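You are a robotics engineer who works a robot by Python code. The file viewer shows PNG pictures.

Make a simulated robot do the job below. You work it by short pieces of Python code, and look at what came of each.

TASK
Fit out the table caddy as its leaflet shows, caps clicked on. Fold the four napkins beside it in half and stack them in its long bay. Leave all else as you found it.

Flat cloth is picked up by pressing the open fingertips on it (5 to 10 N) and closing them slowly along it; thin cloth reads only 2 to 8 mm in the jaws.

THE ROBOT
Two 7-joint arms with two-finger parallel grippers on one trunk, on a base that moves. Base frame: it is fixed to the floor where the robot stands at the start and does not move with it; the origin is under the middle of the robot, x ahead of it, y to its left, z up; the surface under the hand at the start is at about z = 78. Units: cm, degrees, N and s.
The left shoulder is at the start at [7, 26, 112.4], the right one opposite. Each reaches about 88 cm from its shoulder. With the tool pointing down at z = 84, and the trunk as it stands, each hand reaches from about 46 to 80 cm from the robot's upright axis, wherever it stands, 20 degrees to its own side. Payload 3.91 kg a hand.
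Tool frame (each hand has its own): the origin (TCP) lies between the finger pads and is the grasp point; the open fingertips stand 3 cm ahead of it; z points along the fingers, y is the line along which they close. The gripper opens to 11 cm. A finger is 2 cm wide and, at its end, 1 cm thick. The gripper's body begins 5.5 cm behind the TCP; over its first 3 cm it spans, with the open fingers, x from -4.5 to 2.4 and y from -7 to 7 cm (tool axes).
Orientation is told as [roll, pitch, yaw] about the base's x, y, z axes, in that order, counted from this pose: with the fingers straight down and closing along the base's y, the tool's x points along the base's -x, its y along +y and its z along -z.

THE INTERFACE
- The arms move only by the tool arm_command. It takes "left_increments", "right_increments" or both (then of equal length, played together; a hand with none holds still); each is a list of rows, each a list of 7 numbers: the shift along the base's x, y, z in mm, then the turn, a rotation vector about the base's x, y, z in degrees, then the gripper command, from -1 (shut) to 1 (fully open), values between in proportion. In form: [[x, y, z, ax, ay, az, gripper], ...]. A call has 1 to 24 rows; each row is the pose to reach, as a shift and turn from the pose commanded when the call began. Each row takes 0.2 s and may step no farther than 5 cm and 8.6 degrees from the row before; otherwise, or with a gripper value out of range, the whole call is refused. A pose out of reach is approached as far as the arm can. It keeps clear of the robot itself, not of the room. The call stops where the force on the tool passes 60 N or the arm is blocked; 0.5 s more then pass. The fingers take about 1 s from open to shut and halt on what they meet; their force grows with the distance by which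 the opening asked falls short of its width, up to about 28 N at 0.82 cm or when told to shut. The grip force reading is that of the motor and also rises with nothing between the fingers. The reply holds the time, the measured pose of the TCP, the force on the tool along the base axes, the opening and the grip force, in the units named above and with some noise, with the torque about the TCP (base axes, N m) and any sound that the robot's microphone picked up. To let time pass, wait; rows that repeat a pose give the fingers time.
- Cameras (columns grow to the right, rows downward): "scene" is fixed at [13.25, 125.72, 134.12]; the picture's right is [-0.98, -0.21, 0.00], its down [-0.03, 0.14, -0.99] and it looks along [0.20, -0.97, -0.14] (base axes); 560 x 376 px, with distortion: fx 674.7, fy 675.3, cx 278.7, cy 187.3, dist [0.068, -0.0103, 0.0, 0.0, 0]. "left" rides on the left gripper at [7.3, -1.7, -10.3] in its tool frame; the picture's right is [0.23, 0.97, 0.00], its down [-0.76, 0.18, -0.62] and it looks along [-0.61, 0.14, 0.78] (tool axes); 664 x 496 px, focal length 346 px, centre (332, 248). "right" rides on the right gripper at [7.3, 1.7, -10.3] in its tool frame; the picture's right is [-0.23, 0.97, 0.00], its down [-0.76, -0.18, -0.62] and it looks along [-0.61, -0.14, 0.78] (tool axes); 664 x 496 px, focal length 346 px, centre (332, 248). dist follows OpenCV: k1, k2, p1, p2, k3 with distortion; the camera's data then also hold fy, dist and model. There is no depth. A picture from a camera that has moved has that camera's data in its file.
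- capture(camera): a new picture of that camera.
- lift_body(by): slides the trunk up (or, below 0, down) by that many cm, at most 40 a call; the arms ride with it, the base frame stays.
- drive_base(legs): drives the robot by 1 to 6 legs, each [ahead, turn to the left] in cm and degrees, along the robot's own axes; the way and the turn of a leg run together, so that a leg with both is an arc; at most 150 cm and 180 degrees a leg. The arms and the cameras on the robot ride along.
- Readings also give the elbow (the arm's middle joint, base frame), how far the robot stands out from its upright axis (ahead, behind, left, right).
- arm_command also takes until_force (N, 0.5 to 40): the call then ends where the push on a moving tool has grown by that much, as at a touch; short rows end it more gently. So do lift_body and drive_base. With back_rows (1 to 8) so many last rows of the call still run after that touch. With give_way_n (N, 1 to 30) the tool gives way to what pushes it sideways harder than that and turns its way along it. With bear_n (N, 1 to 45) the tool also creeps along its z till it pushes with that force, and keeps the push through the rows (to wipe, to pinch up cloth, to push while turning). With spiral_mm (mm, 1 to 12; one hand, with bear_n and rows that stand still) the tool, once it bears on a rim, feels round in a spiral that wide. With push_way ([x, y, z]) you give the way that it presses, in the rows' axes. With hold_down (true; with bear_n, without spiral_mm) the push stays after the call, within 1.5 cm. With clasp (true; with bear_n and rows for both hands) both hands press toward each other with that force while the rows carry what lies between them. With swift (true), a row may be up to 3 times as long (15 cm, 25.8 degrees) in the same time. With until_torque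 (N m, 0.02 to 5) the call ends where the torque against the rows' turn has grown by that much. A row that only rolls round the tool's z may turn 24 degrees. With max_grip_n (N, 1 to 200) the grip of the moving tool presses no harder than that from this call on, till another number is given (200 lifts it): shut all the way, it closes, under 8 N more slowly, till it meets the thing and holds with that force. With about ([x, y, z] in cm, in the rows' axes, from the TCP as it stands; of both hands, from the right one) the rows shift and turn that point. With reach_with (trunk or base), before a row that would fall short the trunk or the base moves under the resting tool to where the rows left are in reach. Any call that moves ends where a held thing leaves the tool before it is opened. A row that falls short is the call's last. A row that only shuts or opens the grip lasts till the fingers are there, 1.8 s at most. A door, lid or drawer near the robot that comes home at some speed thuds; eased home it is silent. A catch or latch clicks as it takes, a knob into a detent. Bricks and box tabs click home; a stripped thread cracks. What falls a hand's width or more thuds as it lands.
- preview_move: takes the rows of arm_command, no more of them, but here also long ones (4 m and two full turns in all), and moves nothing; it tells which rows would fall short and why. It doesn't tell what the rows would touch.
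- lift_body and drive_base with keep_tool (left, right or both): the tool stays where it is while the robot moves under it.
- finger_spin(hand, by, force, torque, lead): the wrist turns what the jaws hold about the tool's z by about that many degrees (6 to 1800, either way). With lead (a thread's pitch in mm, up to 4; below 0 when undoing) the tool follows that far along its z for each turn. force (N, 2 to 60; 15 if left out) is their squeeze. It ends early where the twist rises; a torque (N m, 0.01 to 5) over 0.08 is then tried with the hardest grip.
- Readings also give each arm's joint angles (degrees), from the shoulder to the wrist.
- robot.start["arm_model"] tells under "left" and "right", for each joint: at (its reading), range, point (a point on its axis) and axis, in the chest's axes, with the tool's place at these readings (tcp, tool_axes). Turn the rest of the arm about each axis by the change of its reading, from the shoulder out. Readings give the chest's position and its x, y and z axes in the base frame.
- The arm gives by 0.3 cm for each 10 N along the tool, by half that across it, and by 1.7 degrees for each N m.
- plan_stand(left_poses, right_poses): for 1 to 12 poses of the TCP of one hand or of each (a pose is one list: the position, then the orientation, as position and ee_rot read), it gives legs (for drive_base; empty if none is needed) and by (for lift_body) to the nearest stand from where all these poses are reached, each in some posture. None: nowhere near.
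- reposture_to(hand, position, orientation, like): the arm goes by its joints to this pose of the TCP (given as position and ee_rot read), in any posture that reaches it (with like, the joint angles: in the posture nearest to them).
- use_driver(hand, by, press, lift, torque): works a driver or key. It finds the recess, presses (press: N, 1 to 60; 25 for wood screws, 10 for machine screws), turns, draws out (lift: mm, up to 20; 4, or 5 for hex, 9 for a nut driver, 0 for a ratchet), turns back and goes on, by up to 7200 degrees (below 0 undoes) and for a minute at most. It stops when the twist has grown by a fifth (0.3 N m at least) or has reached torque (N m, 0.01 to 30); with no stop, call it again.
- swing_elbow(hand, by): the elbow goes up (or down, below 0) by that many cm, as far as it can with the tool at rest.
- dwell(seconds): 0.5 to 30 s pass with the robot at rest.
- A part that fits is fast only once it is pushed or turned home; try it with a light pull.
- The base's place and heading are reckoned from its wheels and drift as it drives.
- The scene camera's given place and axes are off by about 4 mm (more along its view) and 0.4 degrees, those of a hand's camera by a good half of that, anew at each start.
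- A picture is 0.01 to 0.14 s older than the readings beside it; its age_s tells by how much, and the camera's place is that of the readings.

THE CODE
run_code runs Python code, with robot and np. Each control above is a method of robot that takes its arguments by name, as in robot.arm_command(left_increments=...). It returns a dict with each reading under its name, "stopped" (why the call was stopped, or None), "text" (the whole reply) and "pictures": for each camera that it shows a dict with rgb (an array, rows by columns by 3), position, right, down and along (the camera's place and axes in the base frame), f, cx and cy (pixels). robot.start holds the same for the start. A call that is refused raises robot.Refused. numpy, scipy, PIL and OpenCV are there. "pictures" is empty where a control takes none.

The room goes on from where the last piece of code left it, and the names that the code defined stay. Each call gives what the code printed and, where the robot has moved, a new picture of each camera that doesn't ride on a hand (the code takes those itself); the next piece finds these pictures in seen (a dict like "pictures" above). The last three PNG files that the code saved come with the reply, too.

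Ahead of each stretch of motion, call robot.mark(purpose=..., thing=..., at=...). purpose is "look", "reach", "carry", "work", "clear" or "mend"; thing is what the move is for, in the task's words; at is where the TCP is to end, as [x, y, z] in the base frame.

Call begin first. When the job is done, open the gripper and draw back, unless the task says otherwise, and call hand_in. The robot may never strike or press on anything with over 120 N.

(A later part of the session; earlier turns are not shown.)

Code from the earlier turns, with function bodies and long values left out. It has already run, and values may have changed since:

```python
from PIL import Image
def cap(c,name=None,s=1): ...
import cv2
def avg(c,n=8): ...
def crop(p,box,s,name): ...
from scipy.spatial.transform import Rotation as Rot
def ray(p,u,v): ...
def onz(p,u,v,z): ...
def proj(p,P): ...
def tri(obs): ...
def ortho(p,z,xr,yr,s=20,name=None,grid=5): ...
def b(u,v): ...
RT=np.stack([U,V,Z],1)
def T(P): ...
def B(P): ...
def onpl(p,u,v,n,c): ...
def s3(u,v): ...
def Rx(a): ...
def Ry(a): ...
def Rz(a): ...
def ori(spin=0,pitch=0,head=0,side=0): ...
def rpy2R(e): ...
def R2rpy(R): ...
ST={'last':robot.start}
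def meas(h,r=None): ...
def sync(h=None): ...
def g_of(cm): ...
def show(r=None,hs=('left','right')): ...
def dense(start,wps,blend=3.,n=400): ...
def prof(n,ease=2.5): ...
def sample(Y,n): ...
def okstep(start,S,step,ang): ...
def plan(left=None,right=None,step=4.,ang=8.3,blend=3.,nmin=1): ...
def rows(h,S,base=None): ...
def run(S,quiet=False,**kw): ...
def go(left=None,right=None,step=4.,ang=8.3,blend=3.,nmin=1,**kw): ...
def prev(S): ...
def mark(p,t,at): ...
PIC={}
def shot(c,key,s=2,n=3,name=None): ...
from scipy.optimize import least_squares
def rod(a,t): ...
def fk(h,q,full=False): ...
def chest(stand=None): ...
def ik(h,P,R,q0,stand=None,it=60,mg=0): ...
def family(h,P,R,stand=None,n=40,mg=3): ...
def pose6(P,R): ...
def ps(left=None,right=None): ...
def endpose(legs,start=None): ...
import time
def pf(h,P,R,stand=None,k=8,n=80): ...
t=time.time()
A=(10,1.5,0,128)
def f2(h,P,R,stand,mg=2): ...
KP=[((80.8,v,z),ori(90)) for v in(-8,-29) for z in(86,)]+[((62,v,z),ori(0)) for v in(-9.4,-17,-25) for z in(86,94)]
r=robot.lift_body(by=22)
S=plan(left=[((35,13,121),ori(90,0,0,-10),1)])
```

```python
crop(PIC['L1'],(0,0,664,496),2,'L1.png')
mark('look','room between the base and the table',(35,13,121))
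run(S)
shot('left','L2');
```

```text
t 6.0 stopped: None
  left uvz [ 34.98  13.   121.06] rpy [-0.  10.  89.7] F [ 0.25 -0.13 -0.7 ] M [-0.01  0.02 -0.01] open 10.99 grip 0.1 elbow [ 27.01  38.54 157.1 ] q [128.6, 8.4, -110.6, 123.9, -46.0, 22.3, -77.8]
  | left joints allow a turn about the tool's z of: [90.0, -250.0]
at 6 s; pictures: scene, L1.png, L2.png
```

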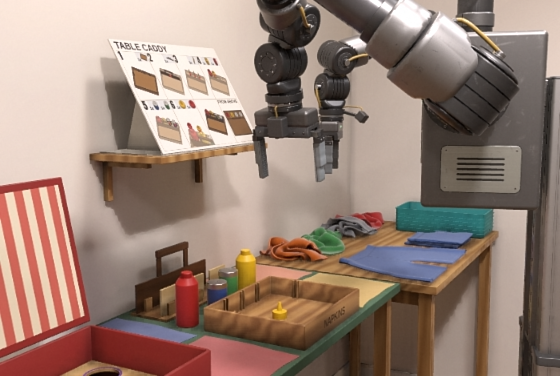

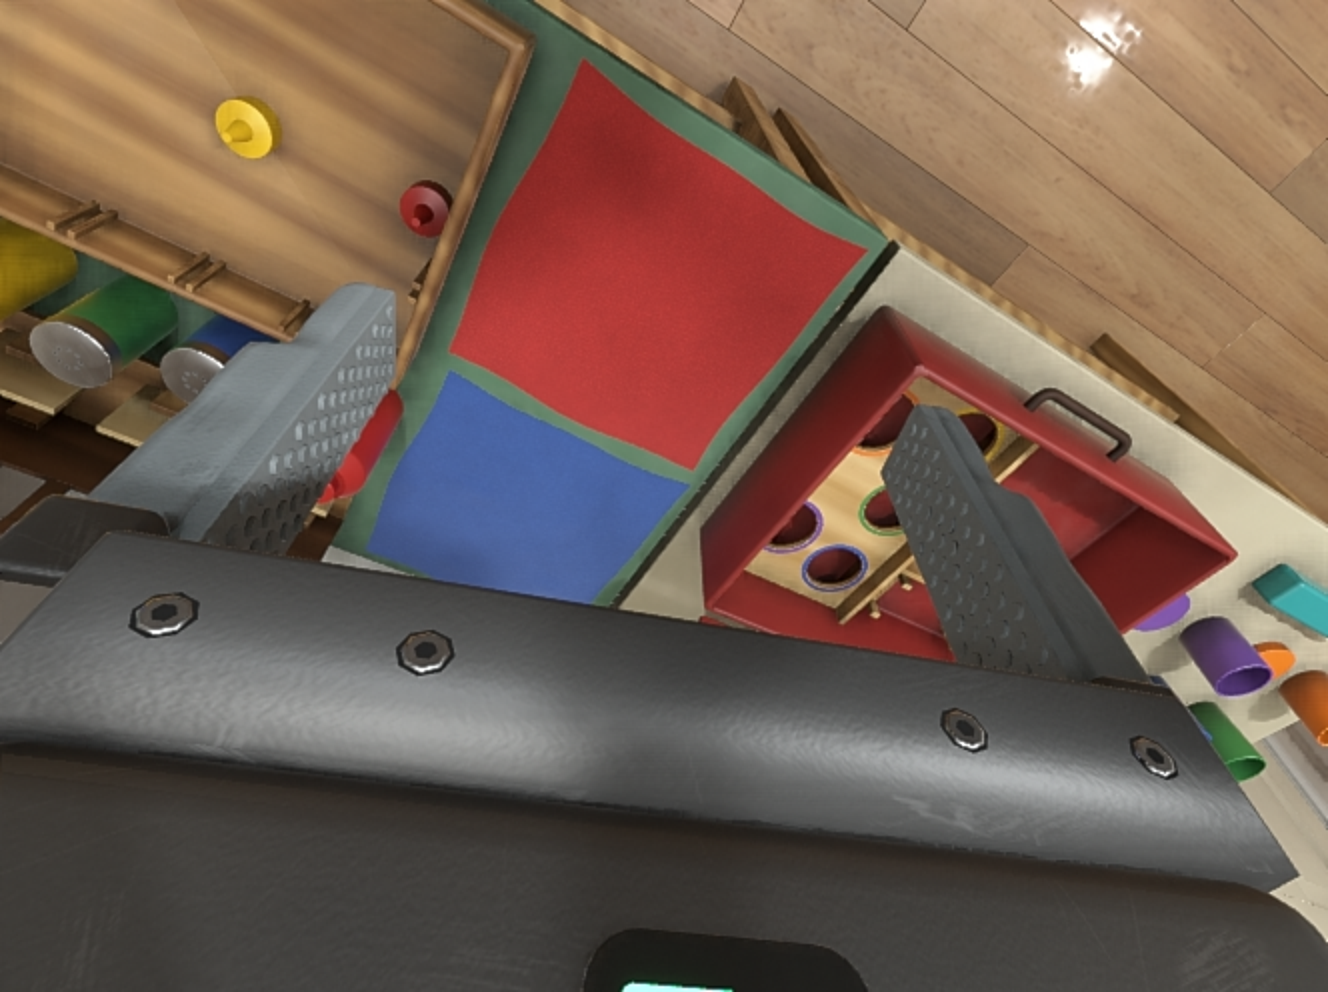

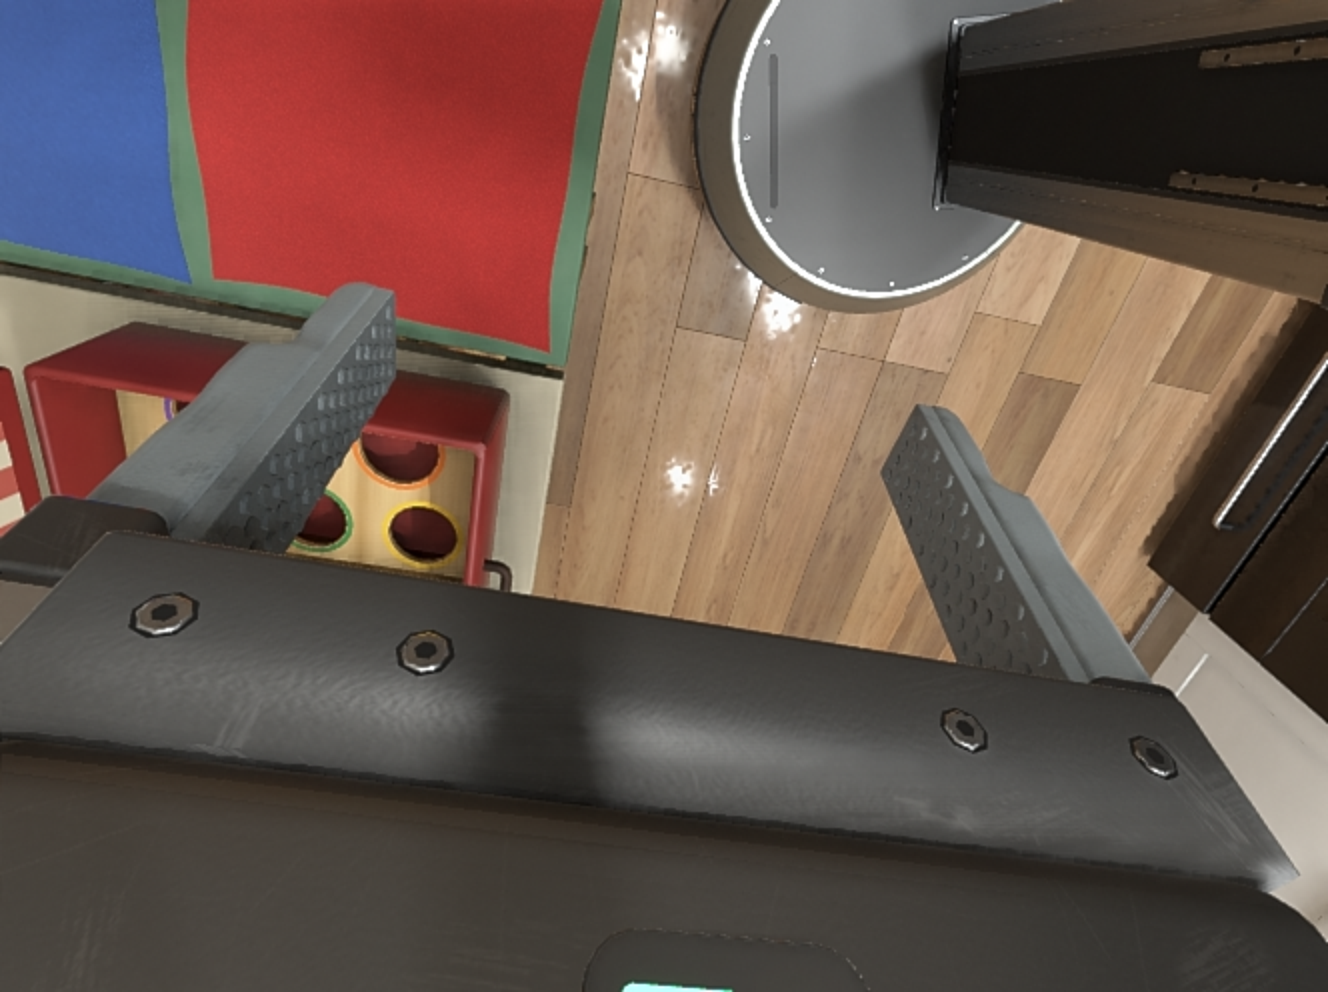

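```python
L1,R1,L2=PIC['L1'],PIC['R1'],PIC['L2']
for uv in [(696,130),(860,312),(725,10),(740,265)]: print([T(onz(L2,uv[0]/2,uv[1]/2,z))[:2] for z in(5,12,20)])
print('cabinet',T(onz(L2,1150/2,565/2,5)),T(onz(L2,1320/2,300/2,5)))
def zoom(p,box,s,name,step=10):
    im=np.array(Image.fromarray(p['rgb']).crop(box).resize((int((box[2]-box[0])*s),int((box[3]-box[1])*s)),Image.BICUBIC))
    for x in range(-(-box[0]//step)*step,box[2],step):
        c=int((x-box[0]+.5)*s); cv2.line(im,(c,0),(c,8),(0,255,255),1); cv2.putText(im,str(x),(c-12,20),0,.4,(0,255,255),1)
    for y in range(-(-box[1]//step)*step,box[3],step):
        c=int((y-box[1]+.5)*s); cv2.line(im,(0,c),(8,c),(0,255,255),1); cv2.putText(im,str(y),(10,c+4),0,.4,(0,255,255),1)
    if name: Image.fromarray(im).save(name)
    return im
def unz(box,s): return lambda x,y:(box[0]+(x+.5)/s-.5,box[1]+(y+.5)/s-.5)
zoom(R1,(330,70,630,320),5,'a.png'); zR1=unz((330,70),5)
zoom(L1,(0,0,280,290),5,'b.png'); zL1=unz((0,0),5)
S1=shot('scene','S1',s=0,n=12)
zoom(S1,(120,225,420,365),5,'c.png'); zS1=unz((120,225),5)
```

```text
[array([26.3 ,  7.63]), array([26.88,  7.62]), array([27.53,  7.62])]
[array([-10.61,  29.97]), array([-8.01, 28.74]), array([-5.04, 27.33])]
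[array([25.87, -9.  ]), array([26.46, -8.09]), array([27.14, -7.05])]
[array([13.51, 26.59]), array([14.79, 25.54]), array([16.24, 24.34])]
cabinet [-97.12  70.76   5.  ] [-95.69   9.48   5.  ]
at 6 s; pictures: a.png, b.png, c.png
```

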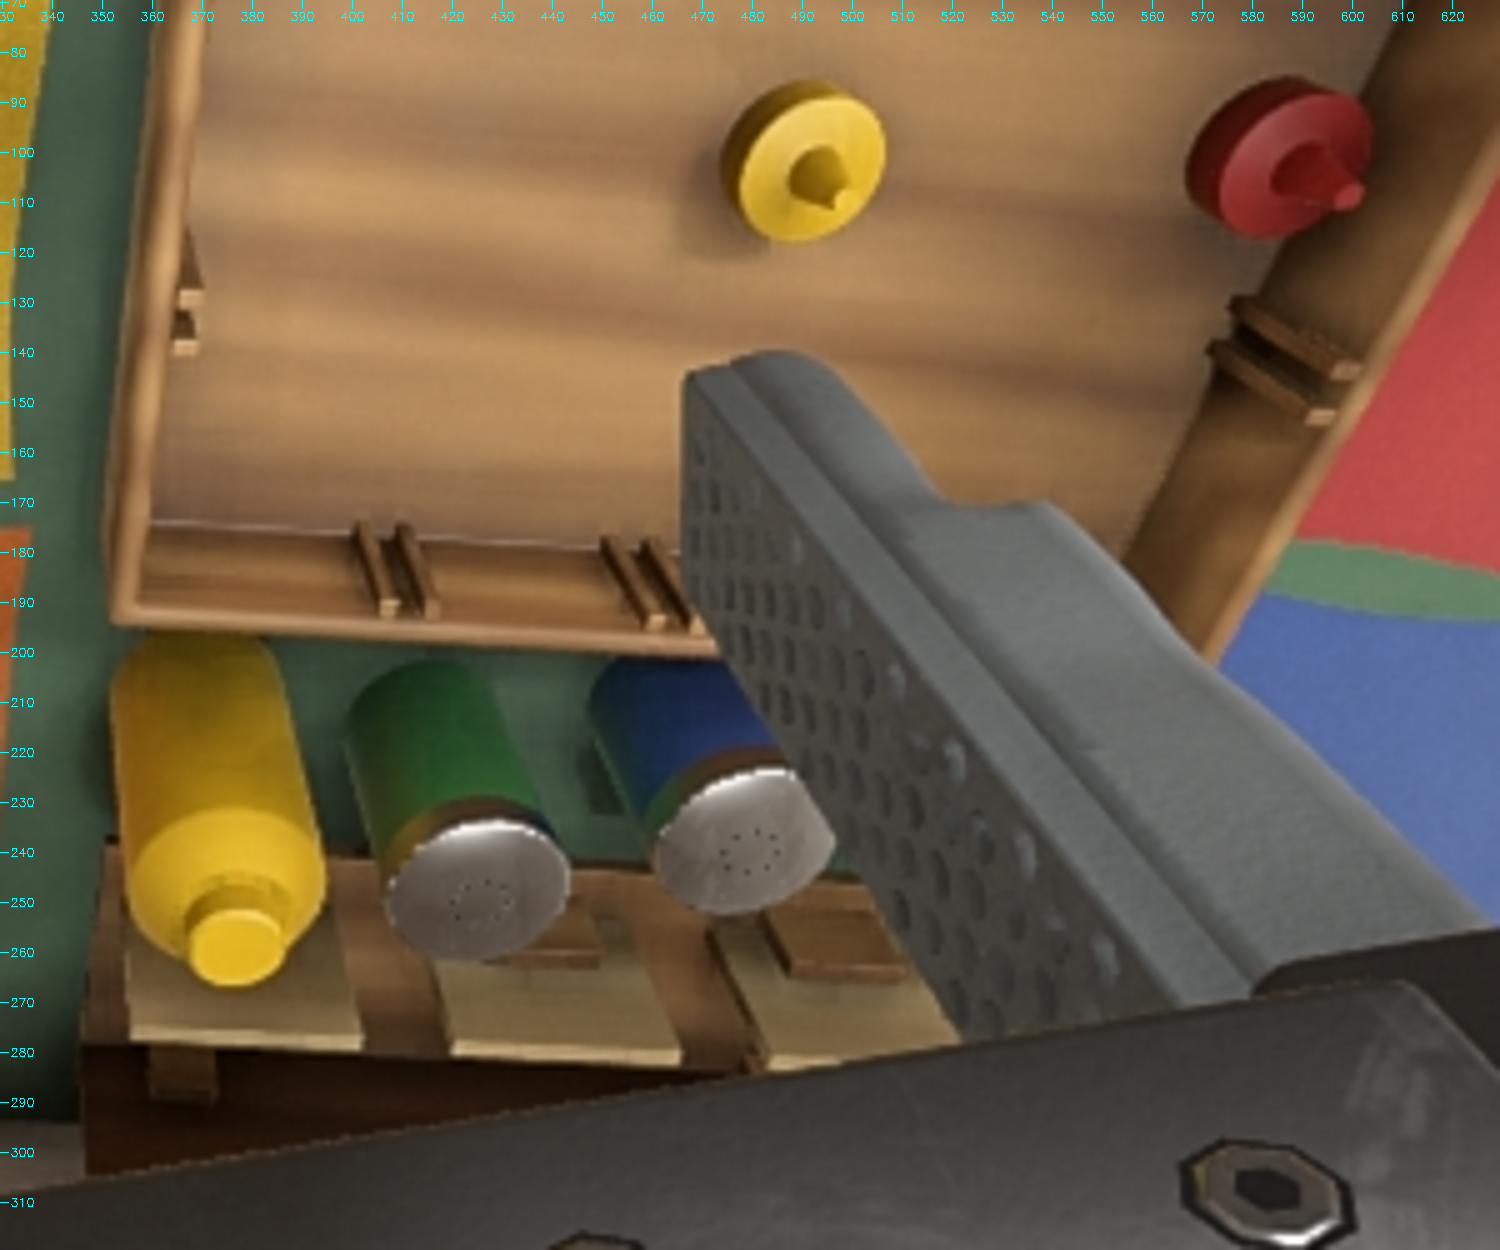

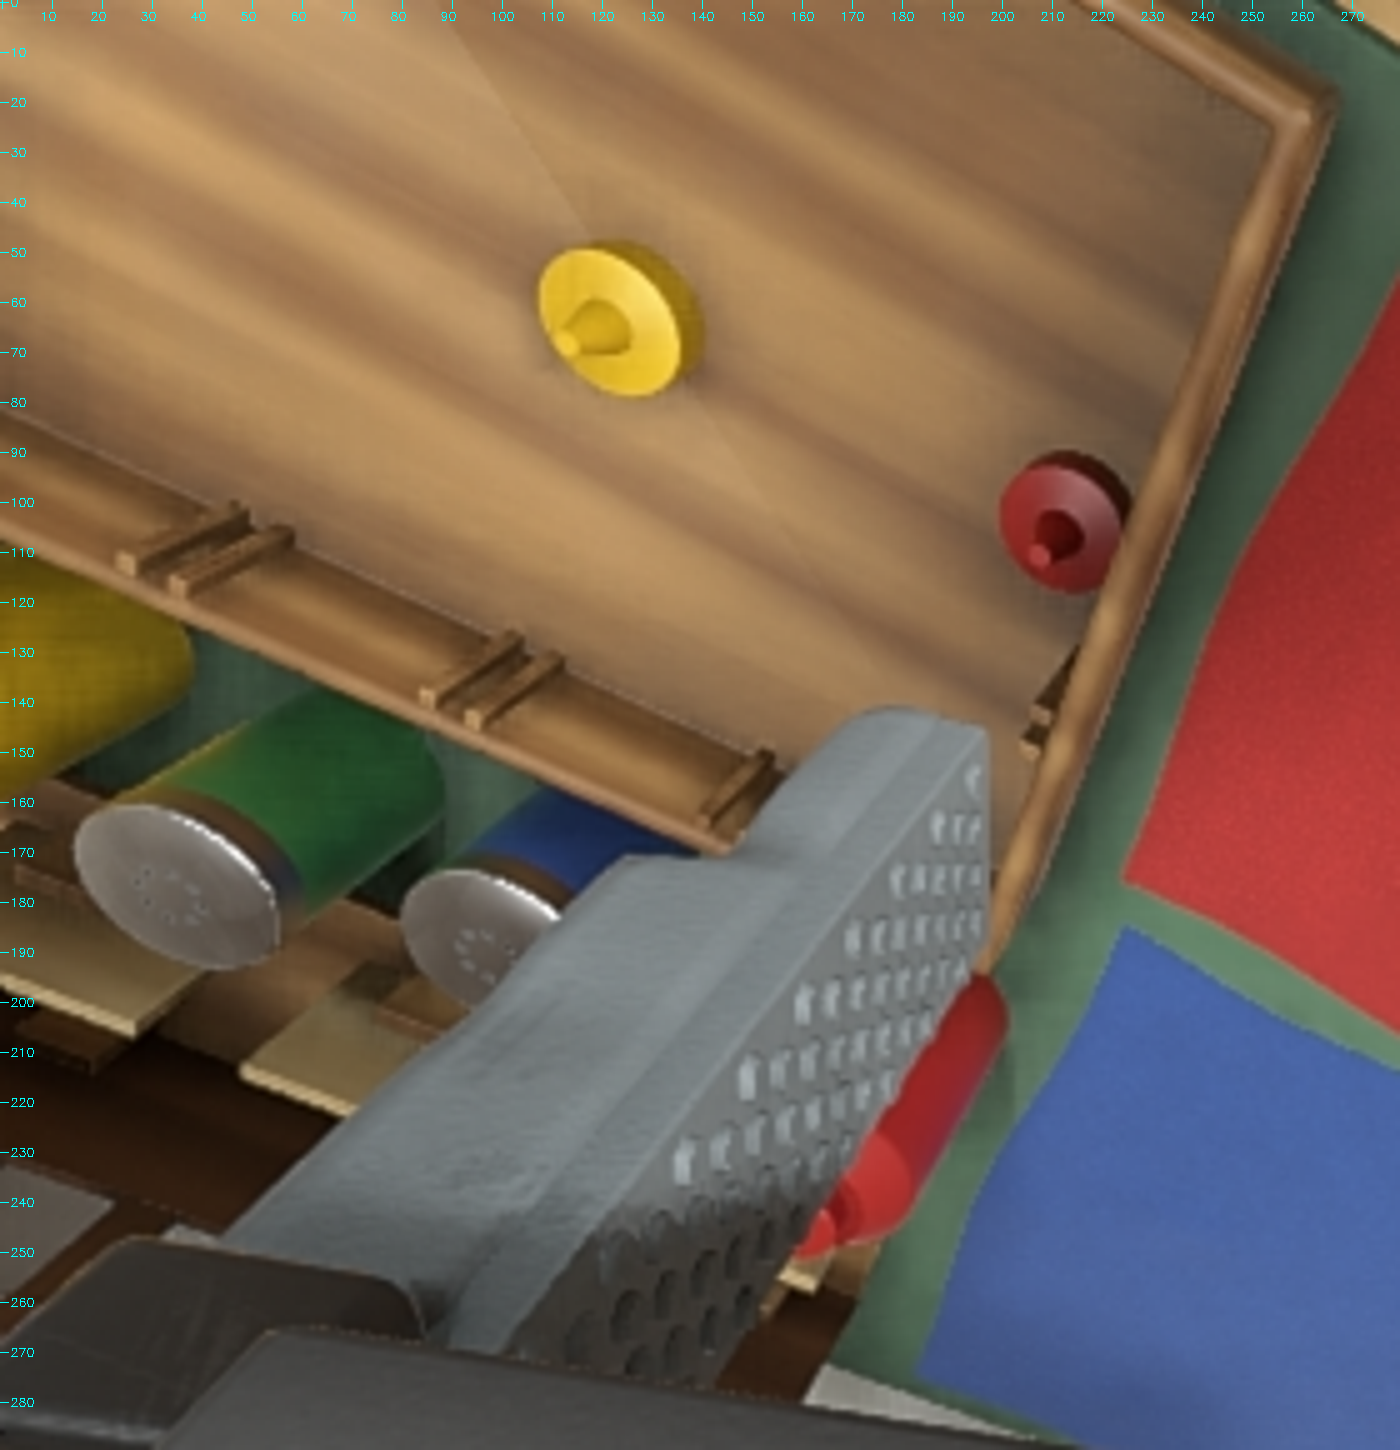

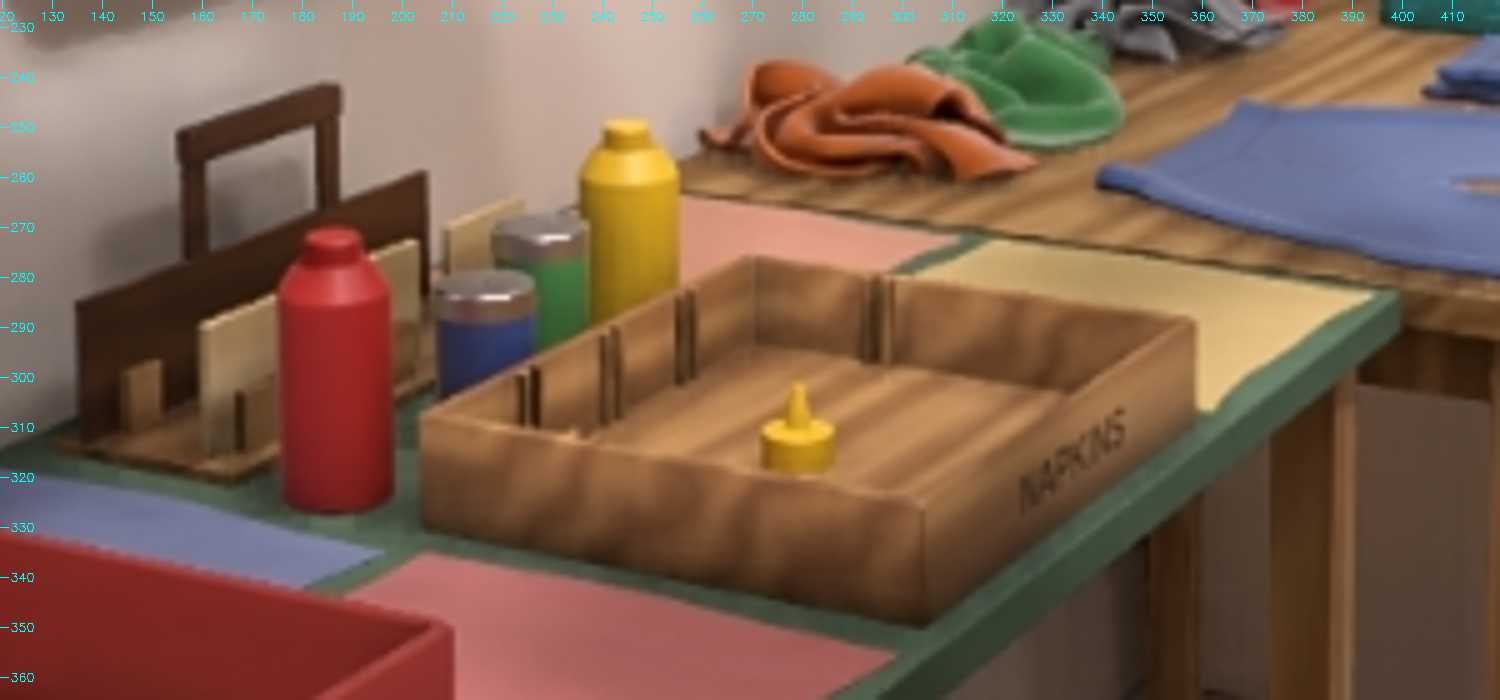

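```python
OBS=[]
def add(key,f,**pts):
    for n,(x,y) in pts.items(): OBS.append((key,n,*f(x,y)))
z2=unz((0,0),2)
add('R1',zR1,ytip=(843,198),rtip=(1349,196),ribRn=(190,298),ribRf=(186,348),ribLn=(1346,370),ribLf=(1320,415),s3r=(390,608),s3l=(430,610),s2r=(655,621),s2l=(697,624),green=(483,900),blue=(751,852),yneck=(237,948),d3r=(131,1033),d3l=(362,1044),d2r=(452,1048),d2l=(680,1058),d1r=(770,1061))
add('R1',z2,yFL=(665,332),oNL=(672,351),yFR=(326,306),oNR=(342,327))
add('L1',zL1,ytip=(566,344),rtip=(1039,556),ribLn=(1041,714),ribLf=(1031,748),s3r=(127,563),s3l=(178,587),s2r=(429,698),s2l=(475,719),green=(171,894),blue=(484,957),d3l=(135,1028),d2r=(243,1074),rFR=(1123,882),bNR=(1126,925),d1l=(818,1286))
add('S1',zS1,ytip=(798,383),green=(541,222),blue=(486,281),yneck=(627,124),d3l=(447,225),d3r=(521,198),d2r=(416,241),d1l=(202,323),rFR=(424,552),rNR=(897,655),bNR=(385,552),yFR=(987,240),oNR=(962,236))
add('R0',z2,ytip=(1225,407),ribRn=(784,470),ribRf=(779,495),yFL=(666,523),oNL=(677,546),yFR=(155,491),oNR=(182,516))
add('L0',z2,rNR=(534,125),rFR=(362,517),rNL=(962,391),bNR=(364,538))
add('L1',z2,rNR=(583,59),rNL=(868,251),rFL=(694,470),bNL=(689,485))
add('L2',z2,rNL=(550,351),rFL=(213,278),bNL=(191,283))
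CAL={'left':np.zeros(6),'right':np.zeros(6),'scene':np.zeros(6)}
EPOCH={k:0 for k in PIC}; EOFF={0:np.zeros(3)}; NOW=[0]
def cam(p,cal=None,eo=None):
    "calibrated camera in table frame"
    c=(cal or CAL)[p['cam']]
    Rc=RT.T@np.stack([p['right'],p['down'],p['along']],1); o=T(p['position'])+Rc@c[:3]; Rc=Rc@Rot.from_rotvec(c[3:],degrees=True).as_matrix()
    if eo is not None and np.any(eo):
        Q=Rz(eo[2]); c0=np.array([60,-18,0.]); o=Q@(o-c0)+c0+[eo[0],eo[1],0]; Rc=Q@Rc
    q=dict(p); q.update(position=o,right=Rc[:,0],down=Rc[:,1],along=Rc[:,2])
    if p['cam']!='scene': q['cx']=p['cx']-.5; q['cy']=p['cy']-.5
    return q
def C(k):
    return cam(PIC[k],None,EOFF.get(EPOCH.get(k,NOW[0]) if PIC[k]['cam']!='scene' else 0))
PIC['S0']['cam']='scene'
TOOLOBS=[]
def bundle(verbose=True,skip=()):
    ob=[o for o in OBS if o[1] not in skip]
    names=sorted({o[1] for o in ob if sum(x[1]==o[1] for x in ob)>1}); ob=[o for o in ob if o[1] in names]
    X0=np.array([tri([(C(k),u,v) for k,n_,u,v in ob if n_==n])[0] for n in names])
    ep=lambda k: 0 if PIC[k]['cam']=='scene' else EPOCH.get(k,NOW[0])
    eps=sorted({ep(o[0]) for o in ob}-{NOW[0]}); keys=sorted({o[0] for o in ob})
    hk=[k for k in keys if PIC[k]['cam']!='scene']
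    x0=np.r_[CAL['left'],CAL['right'],CAL['scene'],np.array([EOFF.get(e,np.zeros(3)) for e in eps]).ravel(),np.zeros(3*len(hk)),X0.ravel()]
    ix={k:[i for i,o in enumerate(ob) if o[0]==k] for k in keys}; pi=np.array([names.index(o[1]) for o in ob]); uv=np.array([o[2:] for o in ob])
    def un(x):
        cal={'left':x[:6],'right':x[6:12],'scene':x[12:18]}; eo={e:x[18+3*i:21+3*i] for i,e in enumerate(eps)}; eo[NOW[0]]=np.zeros(3)
        a=18+3*len(eps); return cal,eo,x[a:a+3*len(hk)].reshape(-1,3),x[a+3*len(hk):].reshape(-1,3)
    def res(x):
        cal,eo,dp,X=un(x); r=np.zeros((len(ob),2))
        for k in keys:
            c=cam(PIC[k],cal,eo[ep(k)])
            if k in hk: c['position']=c['position']+dp[hk.index(k)]
            r[ix[k]]=proj(c,X[pi[ix[k]]])-uv[ix[k]]
        t=[(proj(cam(PIC[k],cal),PIC[k]['pose'][0]+PIC[k]['pose'][1]@np.array(P))-[u,v])/1.5 for k,P,u,v in TOOLOBS]
        return np.r_[r.ravel()/.5,np.ravel(t),x[:12]/np.tile([.15]*3+[.2]*3,2),x[12:18]/[.4,.4,.8,.4,.4,.4],x[18:18+3*len(eps)]/1.5,dp.ravel()/.04]
    s=least_squares(res,x0,loss='soft_l1',f_scale=1.5); cal,eo,dp,X=un(s.x); CAL.update(cal); EOFF.update(eo)
    r=res(s.x)[:2*len(ob)].reshape(-1,2)*.5
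    PTS.update(dict(zip(names,X)))
    print('rms',np.sqrt((r**2).mean()).round(2),'CAL',CAL,'EOFF',EOFF)
    print('outliers',[(o[0],o[1],r[i].round(1).tolist()) for i,o in enumerate(ob) if np.abs(r[i]).max()>1.2])
    if verbose:
        for n in names: print(n,PTS[n])
PTS={}
bundle()
Lc=C('L1');Rc_=C('R1');Sc=C('S1')
print('wall/table junction R1',onz(Rc_,*z2(690,590),77.5),onz(Rc_,*z2(420,573),77.5))
```

```text
rms 0.21 CAL {'left': array([-0.03,  0.03,  0.01,  0.18, -0.15, -0.04]), 'right': array([-0.02,  0.12,  0.12, -0.08, -0.11, -0.1 ]), 'scene': array([-0.23, -0.19, -0.02,  0.26,  0.06,  0.5 ])} EOFF {0: array([0., 0., 0.])}
outliers []
bNL [67.99 26.14 76.32]
bNR [66.6   0.47 78.26]
blue [ 71.64 -15.39  86.92]
d1l [80.54 -3.78 86.2 ]
d2r [ 80.75 -21.79  86.1 ]
d3l [ 80.62 -24.77  86.19]
d3r [ 80.79 -32.25  86.09]
green [ 73.23 -23.04  87.83]
oNL [ 67.21 -36.47  78.41]
oNR [ 66.97 -61.19  78.48]
rFL [66.26 25.44 76.33]
rFR [64.89 -0.13 78.34]
rNL [40.06 25.3  77.91]
rNR [39.8   0.24 78.19]
ribLf [58.77 -3.72 83.95]
ribLn [57.55 -3.78 84.05]
ribRf [ 59.18 -33.29  83.95]
ribRn [ 57.83 -33.38  84.17]
rtip [53.65 -5.35 83.11]
s2l [ 65.99 -17.86  83.99]
s2r [ 65.98 -19.08  84.01]
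s3l [ 66.1  -25.45  83.99]
s3r [ 66.02 -26.62  84.1 ]
yFL [ 65.7  -37.14  78.39]
yFR [ 65.57 -62.1   78.28]
yneck [ 72.49 -30.67  91.53]
ytip [ 54.63 -17.6   83.06]
wall/table junction R1 [ 94.12 -32.47  77.5 ] [ 93.66 -59.53  77.5 ]
at 6 s; pictures: none, as the robot has not moved
```

```python
for wall in (93.5,95):
    a=onpl(Sc,*s3(272,462),np.array([1.,0,0]),wall); print('shelf back-left top',a,' front-left',onz(Sc,*s3(475,474),a[2]),' front-right',onz(Sc,*s3(803,430),a[2]))
    f=onz(Sc,*s3(475,474),a[2]); print('  underside',onpl(Sc,*s3(475,493),np.array([0,1.,0]),f[1]),'bracket arm end',onpl(Sc,*s3(450,505),np.array([0,1.,0]),f[1]-5))
KP=[((80.7,v,z),ori(90,0,0,s)) for v in(-7,-28) for z,s in((87.3,0),(91,0))]+[((63.5,v,z),ori(0,8)) for v in(-11,-26) for z in(87.3,94)]
for d in (4,6,8,10):
    for z in (131,134,137,140):
        o=[f2('right',P,R,(d*.954,d*.299,17.4,z),mg=1) for P,R in KP]
        print((d,z),' '.join('    --      ' if x is None else 'e%3.0f/%3.0f/%4.0f'%(x[0][3],x[1][3][2],x[0][5]) for x in o))
```

```text
shelf back-left top [ 93.5    4.71 120.24]  front-left [ 72.08   5.91 120.24]  front-right [ 71.94 -42.48 120.24]
  underside [ 72.14   5.91 118.82] bracket arm end [ 78.76   0.91 117.11]
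shelf back-left top [ 95.     3.2  120.06]  front-left [ 73.31   4.41 120.06]  front-right [ 73.17 -44.59 120.06]
  underside [ 73.37   4.41 118.63] bracket arm end [ 80.02  -0.59 116.9 ]
(4, 131) e  9/118/ -73 e  9/120/ -74 e  8/119/ -69 e 14/119/ -74 e 93/ 98/-111     --       e 96/ 97/-111     --      
(4, 134)     --       e  9/121/ -73 e  9/119/ -70 e  8/122/ -69 e 89/100/-105 e101/100/-114 e 92/ 99/-105 e103/ 99/-114
(4, 137)     --           --           --       e  8/123/ -69 e 84/102/ -98 e 94/104/-112 e 87/102/ -99 e 97/103/-113
(4, 140)     --           --           --           --       e 79/105/ -90 e 90/106/-106 e 82/105/ -91 e 93/106/-107
(6, 131) e 11/118/ -69 e 19/118/ -76 e 17/116/ -70 e 24/116/ -80 e 98/ 98/-112     --       e100/ 97/-113     --      
(6, 134) e  8/120/ -68 e 13/121/ -70 e 10/120/ -64 e 19/119/ -71 e 93/100/-107     --       e 96/ 99/-107     --      
(6, 137)     --       e  8/123/ -67 e  7/121/ -65 e 11/123/ -65 e 89/102/-100 e 99/104/-114 e 91/101/-100 e101/103/-114
(6, 140)     --       e 10/124/ -69     --       e  7/125/ -64 e 83/104/ -92 e 95/106/-108 e 86/104/ -93 e 97/105/-108
(8, 131) e 23/115/ -74 e 29/114/ -85 e 27/113/ -75 e 32/113/ -89 e102/ 97/-114     --       e104/ 97/-114     --      
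(8, 134) e 17/118/ -66 e 25/118/ -75 e 21/117/ -67 e 29/116/ -78 e 98/ 99/-108     --       e 99/ 99/-108     --      
(8, 137) e  9/121/ -62 e 18/121/ -68 e 12/120/ -60 e 23/120/ -69 e 93/101/-102 e104/103/-114 e 95/101/-101 e105/102/-114
(8, 140) e 10/122/ -66 e 10/124/ -63 e  7/123/ -60 e 15/123/ -61 e 88/104/ -94 e 99/106/-109 e 90/104/ -94 e100/105/-109
(10, 131) e 33/112/ -82 e 38/111/ -98 e 35/111/ -84 e 40/111/-103 e107/ 97/-114     --       e108/ 96/-114     --      
(10, 134) e 28/115/ -72 e 34/115/ -84 e 31/114/ -72 e 36/114/ -87 e102/ 99/-109     --       e103/ 99/-109     --      
(10, 137) e 21/118/ -64 e 30/118/ -74 e 25/118/ -63 e 32/117/ -75 e 97/101/-103 e108/102/-114 e 98/101/-103 e109/102/-114
(10, 140) e 11/122/ -58 e 23/121/ -66 e 14/121/ -56 e 26/121/ -65 e 92/103/ -96 e103/105/-110 e 93/103/ -96 e104/105/-110
at 6 s; pictures: none, as the robot has not moved
```

```python
mark('reach','handle divider of the table caddy',meas('right')[0]+T([9,0,0]))
r=robot.drive_base(legs=[[9,0]]); ST['last']=r; sync(); show(); print(r['robot x, y, heading'],T(r['chest position']))
NOW[0]=1; EOFF[1]=np.zeros(3)
for k in PIC: EPOCH.setdefault(k,0)
R2=shot('right','R2',s=2); EPOCH['R2']=1
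q0=np.array(r['right_joint angles'])
for P,R in [((58,-20,102),ori(0,50)),((64,-16,101),ori(0,50))]:
    f=family('right',P,R,n=60); f=[x for x in f if x[0][5]<-45]
    for q,pts in [f[i] for i in np.linspace(0,len(f)-1,3).astype(int)]:
        print(P,q.round(0),pts[3].round(0)); c,Rc=chest()
        print(np.array([fk('right',q0+(q-q0)*s)[0]@Rc.T+c for s in np.linspace(0,1,7)]).round(0).tolist())
```

```text
t 7.7 stopped: None
  left uvz [ 43.88  15.75 120.99] rpy [ 0.2 10.  89.8] F [-0.14 -0.57 -0.4 ] M [ 0.07 -0.02 -0.01] open 10.99 grip 0.1 elbow [ 35.69  41.26 157.1 ] q [128.6, 8.4, -110.6, 123.9, -46.0, 22.3, -77.8]
  right uvz [ 59.19 -35.61 116.36] rpy [ 0.1  0.3 17.4] F [0.48 0.47 0.  ] M [-0.09  0.09  0.02] open 10.99 grip 0.1 elbow [ 41.04 -50.02 149.4 ] q [-17.8, 115.3, 11.4, 120.3, -70.7, 16.9, 129.7]
[8.98, -0.4, 0.1] [  8.91   2.72 134.34]
Traceback (most recent call last):
  File "code17", line 9, in <module>
    for q,pts in [f[i] for i in np.linspace(0,len(f)-1,3).astype(int)]:
                  ~^^^
IndexError: list index out of range
at 8 s; pictures: scene, R2.png
```

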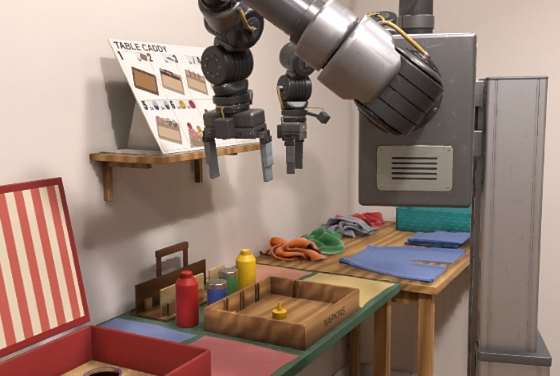

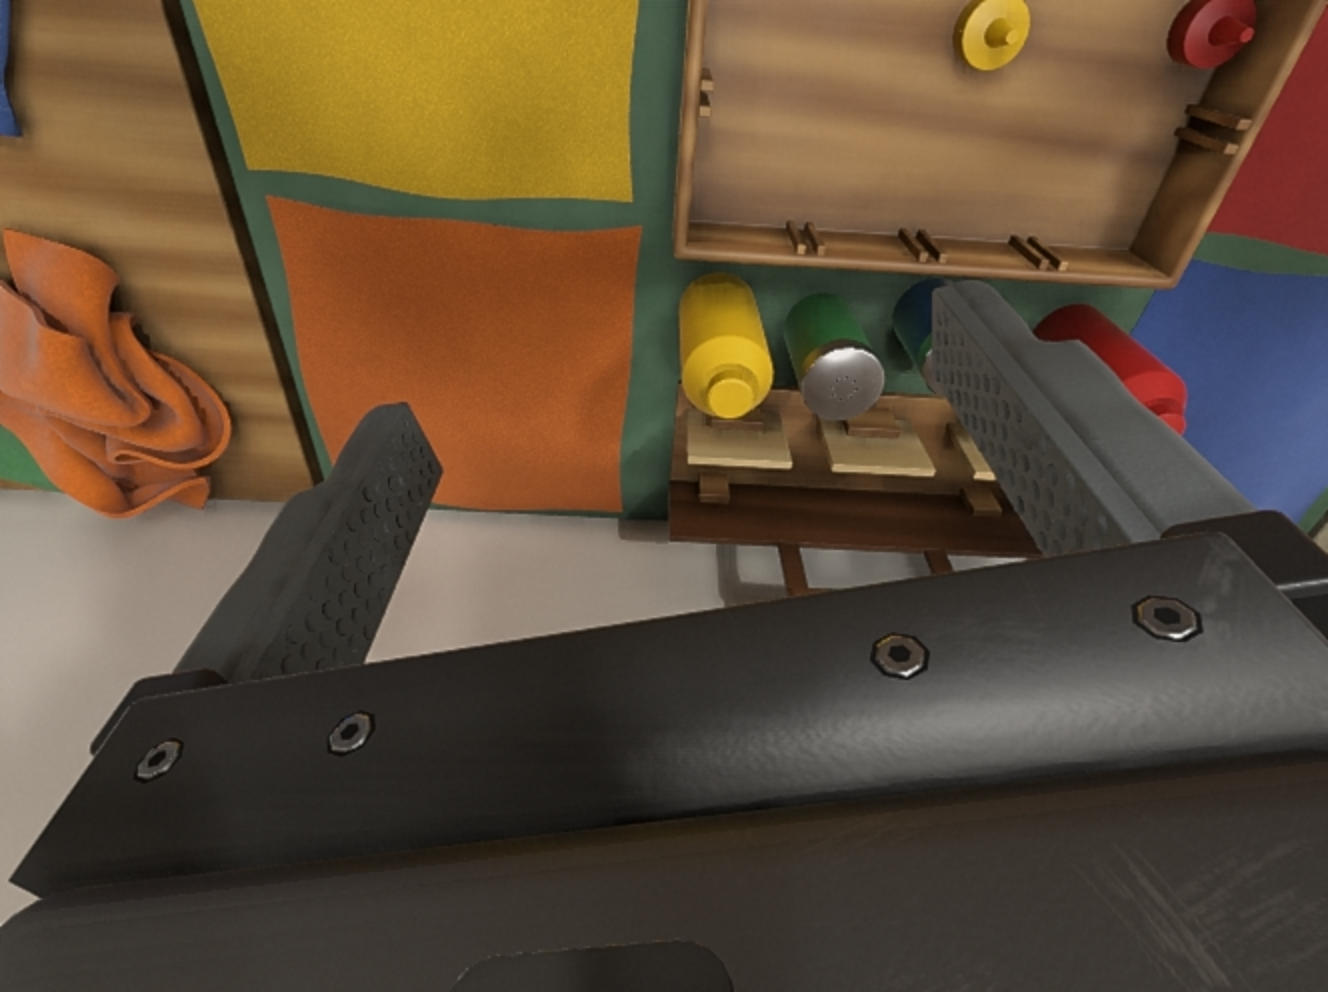

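```python
zoom(R2,(330,0,650,160),5,'a.png'); zA=unz((330,0),5)
zoom(R2,(320,160,600,310),5,'b.png'); zB=unz((320,160),5)
for P,R in [((87.5,-12.4,89.8),ori(0,50)),((87.5,-12.4,98),ori(0,50)),((76,-12.4,103.5),ori(0,50)),((66,-12.4,103.5),ori(0,50)),((57.5,-12.4,97),ori(0,50)),((57.5,-12.4,89.8),ori(0,50))]:
    pf('right',P,R,None,5,60)
```

```text
right (87.5, -12.4, 89.8) n 32
   q [ 26.   3.   6.  71.  12. -46.  -1.] elbow [ 42. -17. 102.] j5 [ 65. -12. 101.]
   q [ 26.  19. -18.  71.   4. -49.  32.] elbow [ 45. -25. 103.] j5 [ 66. -15. 101.]
   q [ 34.  31. -42.  71.  -4. -49.  63.] elbow [ 48. -31. 108.] j5 [ 67. -18. 103.]
   q [ 57.  39. -87.  71. -13. -45. 107.] elbow [ 55. -32. 117.] j5 [ 70. -18. 107.]
   q [  82.   29. -139.   71.  -15.  -38.  151.] elbow [ 60. -25. 127.] j5 [ 71. -15. 109.]
right (87.5, -12.4, 98) n 27
   q [ 27.   5.   3.  83.  15. -61.  -3.] elbow [ 43. -17. 102.] j5 [ 66. -12. 107.]
   q [ 36. -14.  30.  82.  28. -53. -45.] elbow [ 44.  -5. 106.] j5 [ 67.  -8. 110.]
   q [ 39. -18.  37.  82.  29. -50. -54.] elbow [ 44.  -3. 107.] j5 [ 67.  -8. 111.]
   q [ 47.  41. -55.  82. -26. -56.  91.] elbow [ 53. -35. 115.] j5 [ 70. -19. 113.]
   q [  89.   36. -129.   82.  -26.  -41.  147.] elbow [ 60. -30. 132.] j5 [ 71. -15. 117.]
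right (76, -12.4, 103.5) n 26
   q [ 23.  -1.  -6. 110.  76. -73. -59.] elbow [ 40. -14. 101.] j5 [ 57.  -6. 114.]
   q [ 24.  -6.   1. 110.  74. -70. -65.] elbow [ 39. -11. 101.] j5 [ 57.  -6. 115.]
   q [ 17.  25. -12. 114. -12. -82.  47.] elbow [ 40. -31. 102.] j5 [ 57. -18. 112.]
   q [ 24.  29. -11. 112. -61. -80.  94.] elbow [ 44. -32. 105.] j5 [ 61. -20. 117.]
   q [  93.   43. -120.  112.  -54.  -58.  168.] elbow [ 59. -34. 134.] j5 [ 62. -14. 123.]
right (66, -12.4, 103.5) n 16
   q [ 10.  -0.  19. 131. -71. -91.  67.] elbow [ 32. -18.  98.] j5 [ 50. -20. 113.]
   q [ 11.  36. -24. 131. -12. -90.  64.] elbow [ 38. -38. 104.] j5 [ 49. -19. 113.]
   q [ 33.  52. -66. 131.  25. -90.  62.] elbow [ 46. -42. 114.] j5 [ 49. -19. 113.]
   q [ 50.  54. -91. 131.  41. -90.  61.] elbow [ 50. -42. 118.] j5 [ 49. -19. 113.]
   q [  76.   47. -132.  131.   70.  -91.   60.] elbow [ 56. -37. 126.] j5 [ 49. -19. 113.]
right (57.5, -12.4, 97) n 25
   q [ -7.  -3. -19. 135.  80. -59. -58.] elbow [ 21. -17.  97.] j5 [ 38.  -7. 109.]
   q [-10. -20.  -0. 135.  52. -60. -55.] elbow [16. -9. 99.] j5 [ 37.  -7. 109.]
   q [  3.  27. -15. 136. -81. -94. 122.] elbow [ 33. -34. 100.] j5 [ 46. -19. 112.]
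   q [ 24.  49. -58. 135. -44. -96. 126.] elbow [ 43. -42. 111.] j5 [ 46. -19. 112.]
   q [  81.   40. -144.  135.    8.  -97.  132.] elbow [ 58. -33. 127.] j5 [ 47. -18. 113.]
right (57.5, -12.4, 89.8) n 21
   q [-16.   5. -19. 123.  48. -52. -16.] elbow [ 17. -25.  97.] j5 [ 35. -11. 101.]
   q [ -8.  21. -40. 122.  69. -55.  -9.] elbow [ 24. -32.  98.] j5 [ 35. -11. 100.]
   q [ -2.  26. -50. 121.  78. -56.  -7.] elbow [ 28. -34.  99.] j5 [ 36. -12. 100.]
   q [ -1.  28. -54. 121.  81. -57.  -7.] elbow [ 29. -34. 100.] j5 [ 36. -12. 100.]
   q [  74.   34. -144.  123.   -5.  -93.  150.] elbow [ 58. -30. 123.] j5 [ 48. -16. 107.]
at 8 s; pictures: a.png, b.png
```

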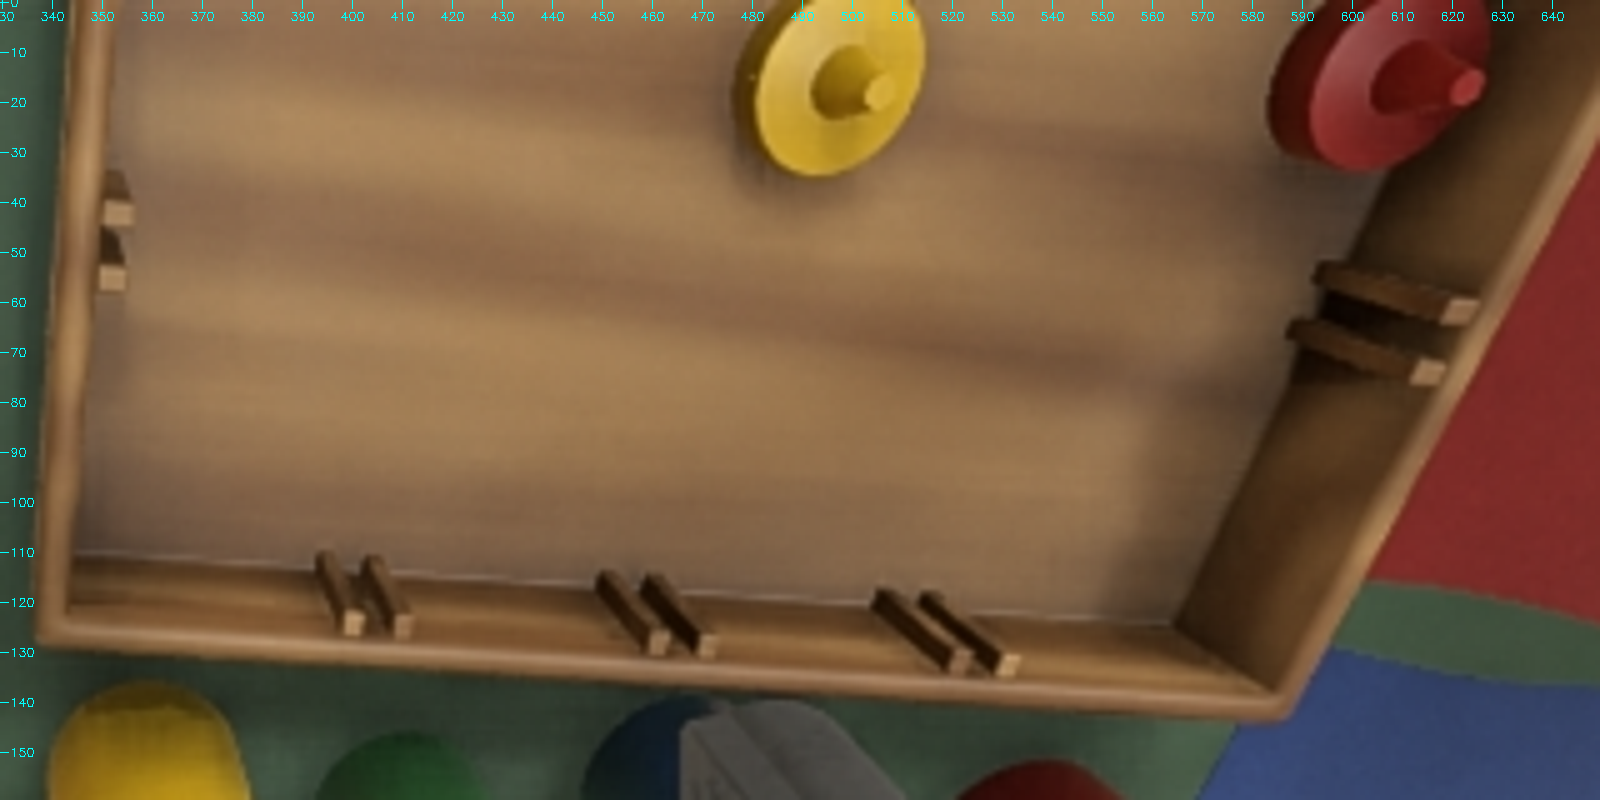

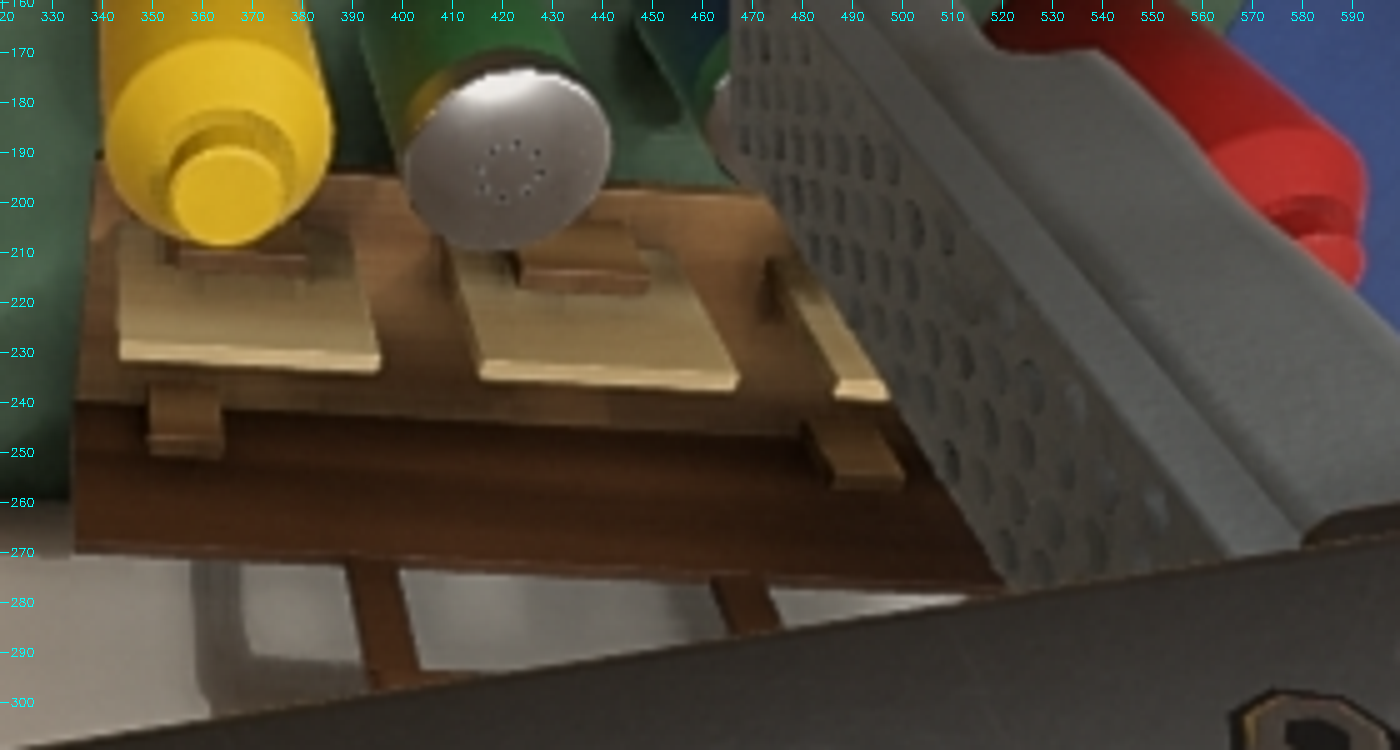

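```python
add('R2',zA,ytip=(879,93),rtip=(1465,88),ribRn=(119,212),ribRf=(112,278),ribLn=(1459,310),ribLf=(1427,372),s3r=(353,623),s3l=(403,625),s2r=(659,641),s2l=(707,644),s1r=(960,660),s1l=(1009,663))
add('R2',zB,yneck=(227,196),green=(511,171),d3r=(120,350),d3l=(380,363),d2r=(480,369),d2l=(738,382),d1r=(836,388),DR=(75,552),postR=(372,566),postL=(738,579))
add('R2',z2,yFL=(633,202),oNL=(642,226),yFR=(247,169),oNR=(267,196))
add('S1',zS1,DR=(426,172),postR=(327,207),postL=(194,258))
bundle(skip=('rFL','bNL'))
R2c=C('R2')
for n,uv in dict(s1r=(960,660),s1l=(1009,663)).items(): print(n,onz(R2c,*zA(*uv),84.0))
for n,uv in dict(floorBR=(72,552),floorBL=(1172,625)).items(): print(n,onz(R2c,*zA(*uv),78.9))
for n,uv in dict(rimBR=(52,632),rimBL=(1283,705)).items(): print(n,onz(R2c,*zA(*uv),84.4))
for v in(-24.4,):
  for P,R in [((87.5,v,90),ori(0,45)),((76,v,103.5),ori(0,45)),((66,v,103.5),ori(0,45)),((57.5,v,97),ori(0,45)),((57.5,v,90),ori(0,45))]:
    pf('right',P,R,None,4,50)
```

```text
rms 0.22 CAL {'left': array([-0.  ,  0.04, -0.02,  0.16, -0.15, -0.07]), 'right': array([-0.07,  0.08,  0.13, -0.14, -0.12, -0.07]), 'scene': array([-0.16, -0.16, -0.43,  0.28,  0.03,  0.51])} EOFF {0: array([-0.34, -0.06,  0.01]), 1: array([0., 0., 0.])}
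outliers []
DR [ 87.88 -33.09  86.69]
bNR [66.35  0.44 78.2 ]
blue [ 71.4  -15.45  86.87]
d1l [80.32 -3.81 86.15]
d1r [ 80.93 -10.96  85.39]
d2l [ 80.67 -14.16  85.76]
d2r [ 80.55 -21.87  86.04]
d3l [ 80.43 -24.85  86.14]
d3r [ 80.61 -32.35  86.04]
green [ 73.04 -23.12  87.78]
oNL [ 66.91 -36.58  78.39]
oNR [ 66.77 -61.41  78.35]
postL [ 87.69 -12.11  86.57]
postR [ 87.85 -23.77  86.67]
rFR [64.64 -0.17 78.28]
rNL [39.7  25.26 77.93]
rNR [39.48  0.19 78.11]
ribLf [58.49 -3.75 83.93]
ribLn [57.25 -3.82 84.02]
ribRf [ 58.8  -33.43  84.03]
ribRn [ 57.53 -33.47  84.12]
rtip [53.36 -5.41 83.05]
s2l [ 65.71 -17.92  83.96]
s2r [ 65.7  -19.14  83.98]
s3l [ 65.8  -25.52  83.97]
s3r [ 65.8  -26.73  84.02]
yFL [ 65.4  -37.25  78.36]
yFR [ 65.23 -62.23  78.27]
yneck [ 72.22 -30.79  91.49]
ytip [ 54.34 -17.67  83.02]
s1r [ 65.64 -11.48  84.  ]
s1l [ 65.63 -10.24  84.  ]
floorBR [ 66.19 -33.48  78.9 ]
floorBL [65.92 -3.12 78.9 ]
rimBR [ 66.46 -34.1   84.4 ]
rimBL [66.03 -3.17 84.4 ]
right (87.5, -24.4, 90) n 18
   q [ 24.  13.  18.  71.  -9. -53.   8.] elbow [ 43. -24. 102.] j5 [ 66. -25. 102.]
   q [ 37.  -6.  49.  71.  11. -53. -46.] elbow [ 46. -11. 105.] j5 [ 68. -20. 104.]
   q [ 37.  46. -47.  70. -22. -39.  81.] elbow [ 49. -39. 113.] j5 [ 69. -29. 107.]
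   q [  82.   -0.  136.   71.   18.  -32. -143.] elbow [ 59. -11. 127.] j5 [ 72. -22. 110.]
right (76, -24.4, 103.5) n 28
   q [ 19.   1.  23. 113.  26. -87. -33.] elbow [ 38. -17. 100.] j5 [ 58. -20. 113.]
   q [ 31.  -3.  54. 109. -81. -89.  40.] elbow [ 44. -14. 103.] j5 [ 58. -29. 113.]
   q [ 53.  67. -64. 112. -52. -51. 128.] elbow [ 48. -48. 125.] j5 [ 62. -29. 123.]
   q [-61. 144.   2. 114.  -5. -43. 161.] elbow [ 57. -33. 146.] j5 [ 62. -26. 124.]
right (66, -24.4, 103.5) n 27
   q [  3.  11.   8. 132.  42. -93. -29.] elbow [ 30. -26.  97.] j5 [ 48. -21. 112.]
   q [ 29.  64. -35. 132. -81. -61. 150.] elbow [ 44. -48. 120.] j5 [ 54. -28. 124.]
   q [  86.   71. -112.  132.  -50.  -61.  151.] elbow [ 48. -49. 132.] j5 [ 54. -28. 124.]
   q [-60. 141.  -3. 132.   4. -61. 152.] elbow [ 56. -35. 146.] j5 [ 54. -28. 124.]
right (57.5, -24.4, 97) n 26
   q [ -1.  -8.  17. 137.  81. -84. -86.] elbow [ 24. -15.  97.] j5 [ 43. -17. 111.]
   q [-23.  50.  -9. 136.  -2. -71.  63.] elbow [ 25. -49. 110.] j5 [ 40. -31. 110.]
   q [ 16.  66. -80. 137.  68. -70.  35.] elbow [ 39. -50. 117.] j5 [ 38. -29. 108.]
   q [  86.   46. -144.  137.  -76.  -85. -147.] elbow [ 57. -36. 130.] j5 [ 48. -20. 116.]
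right (57.5, -24.4, 90) n 22
   q [-11. -14.  45. 125. -41. -61.  14.] elbow [ 17. -15.  97.] j5 [ 37. -26. 101.]
   q [-25.  17.   9. 126.  -6. -59.  29.] elbow [ 15. -35. 100.] j5 [ 37. -28. 102.]
   q [165. 126. 144. 125.  34. -60.  46.] elbow [ 28. -49. 111.] j5 [ 38. -29. 103.]
   q [  77.  -10.  144.  125.   27.  -85. -160.] elbow [ 56.  -5. 123.] j5 [ 49. -22. 109.]
at 8 s; pictures: none, as the robot has not moved
```

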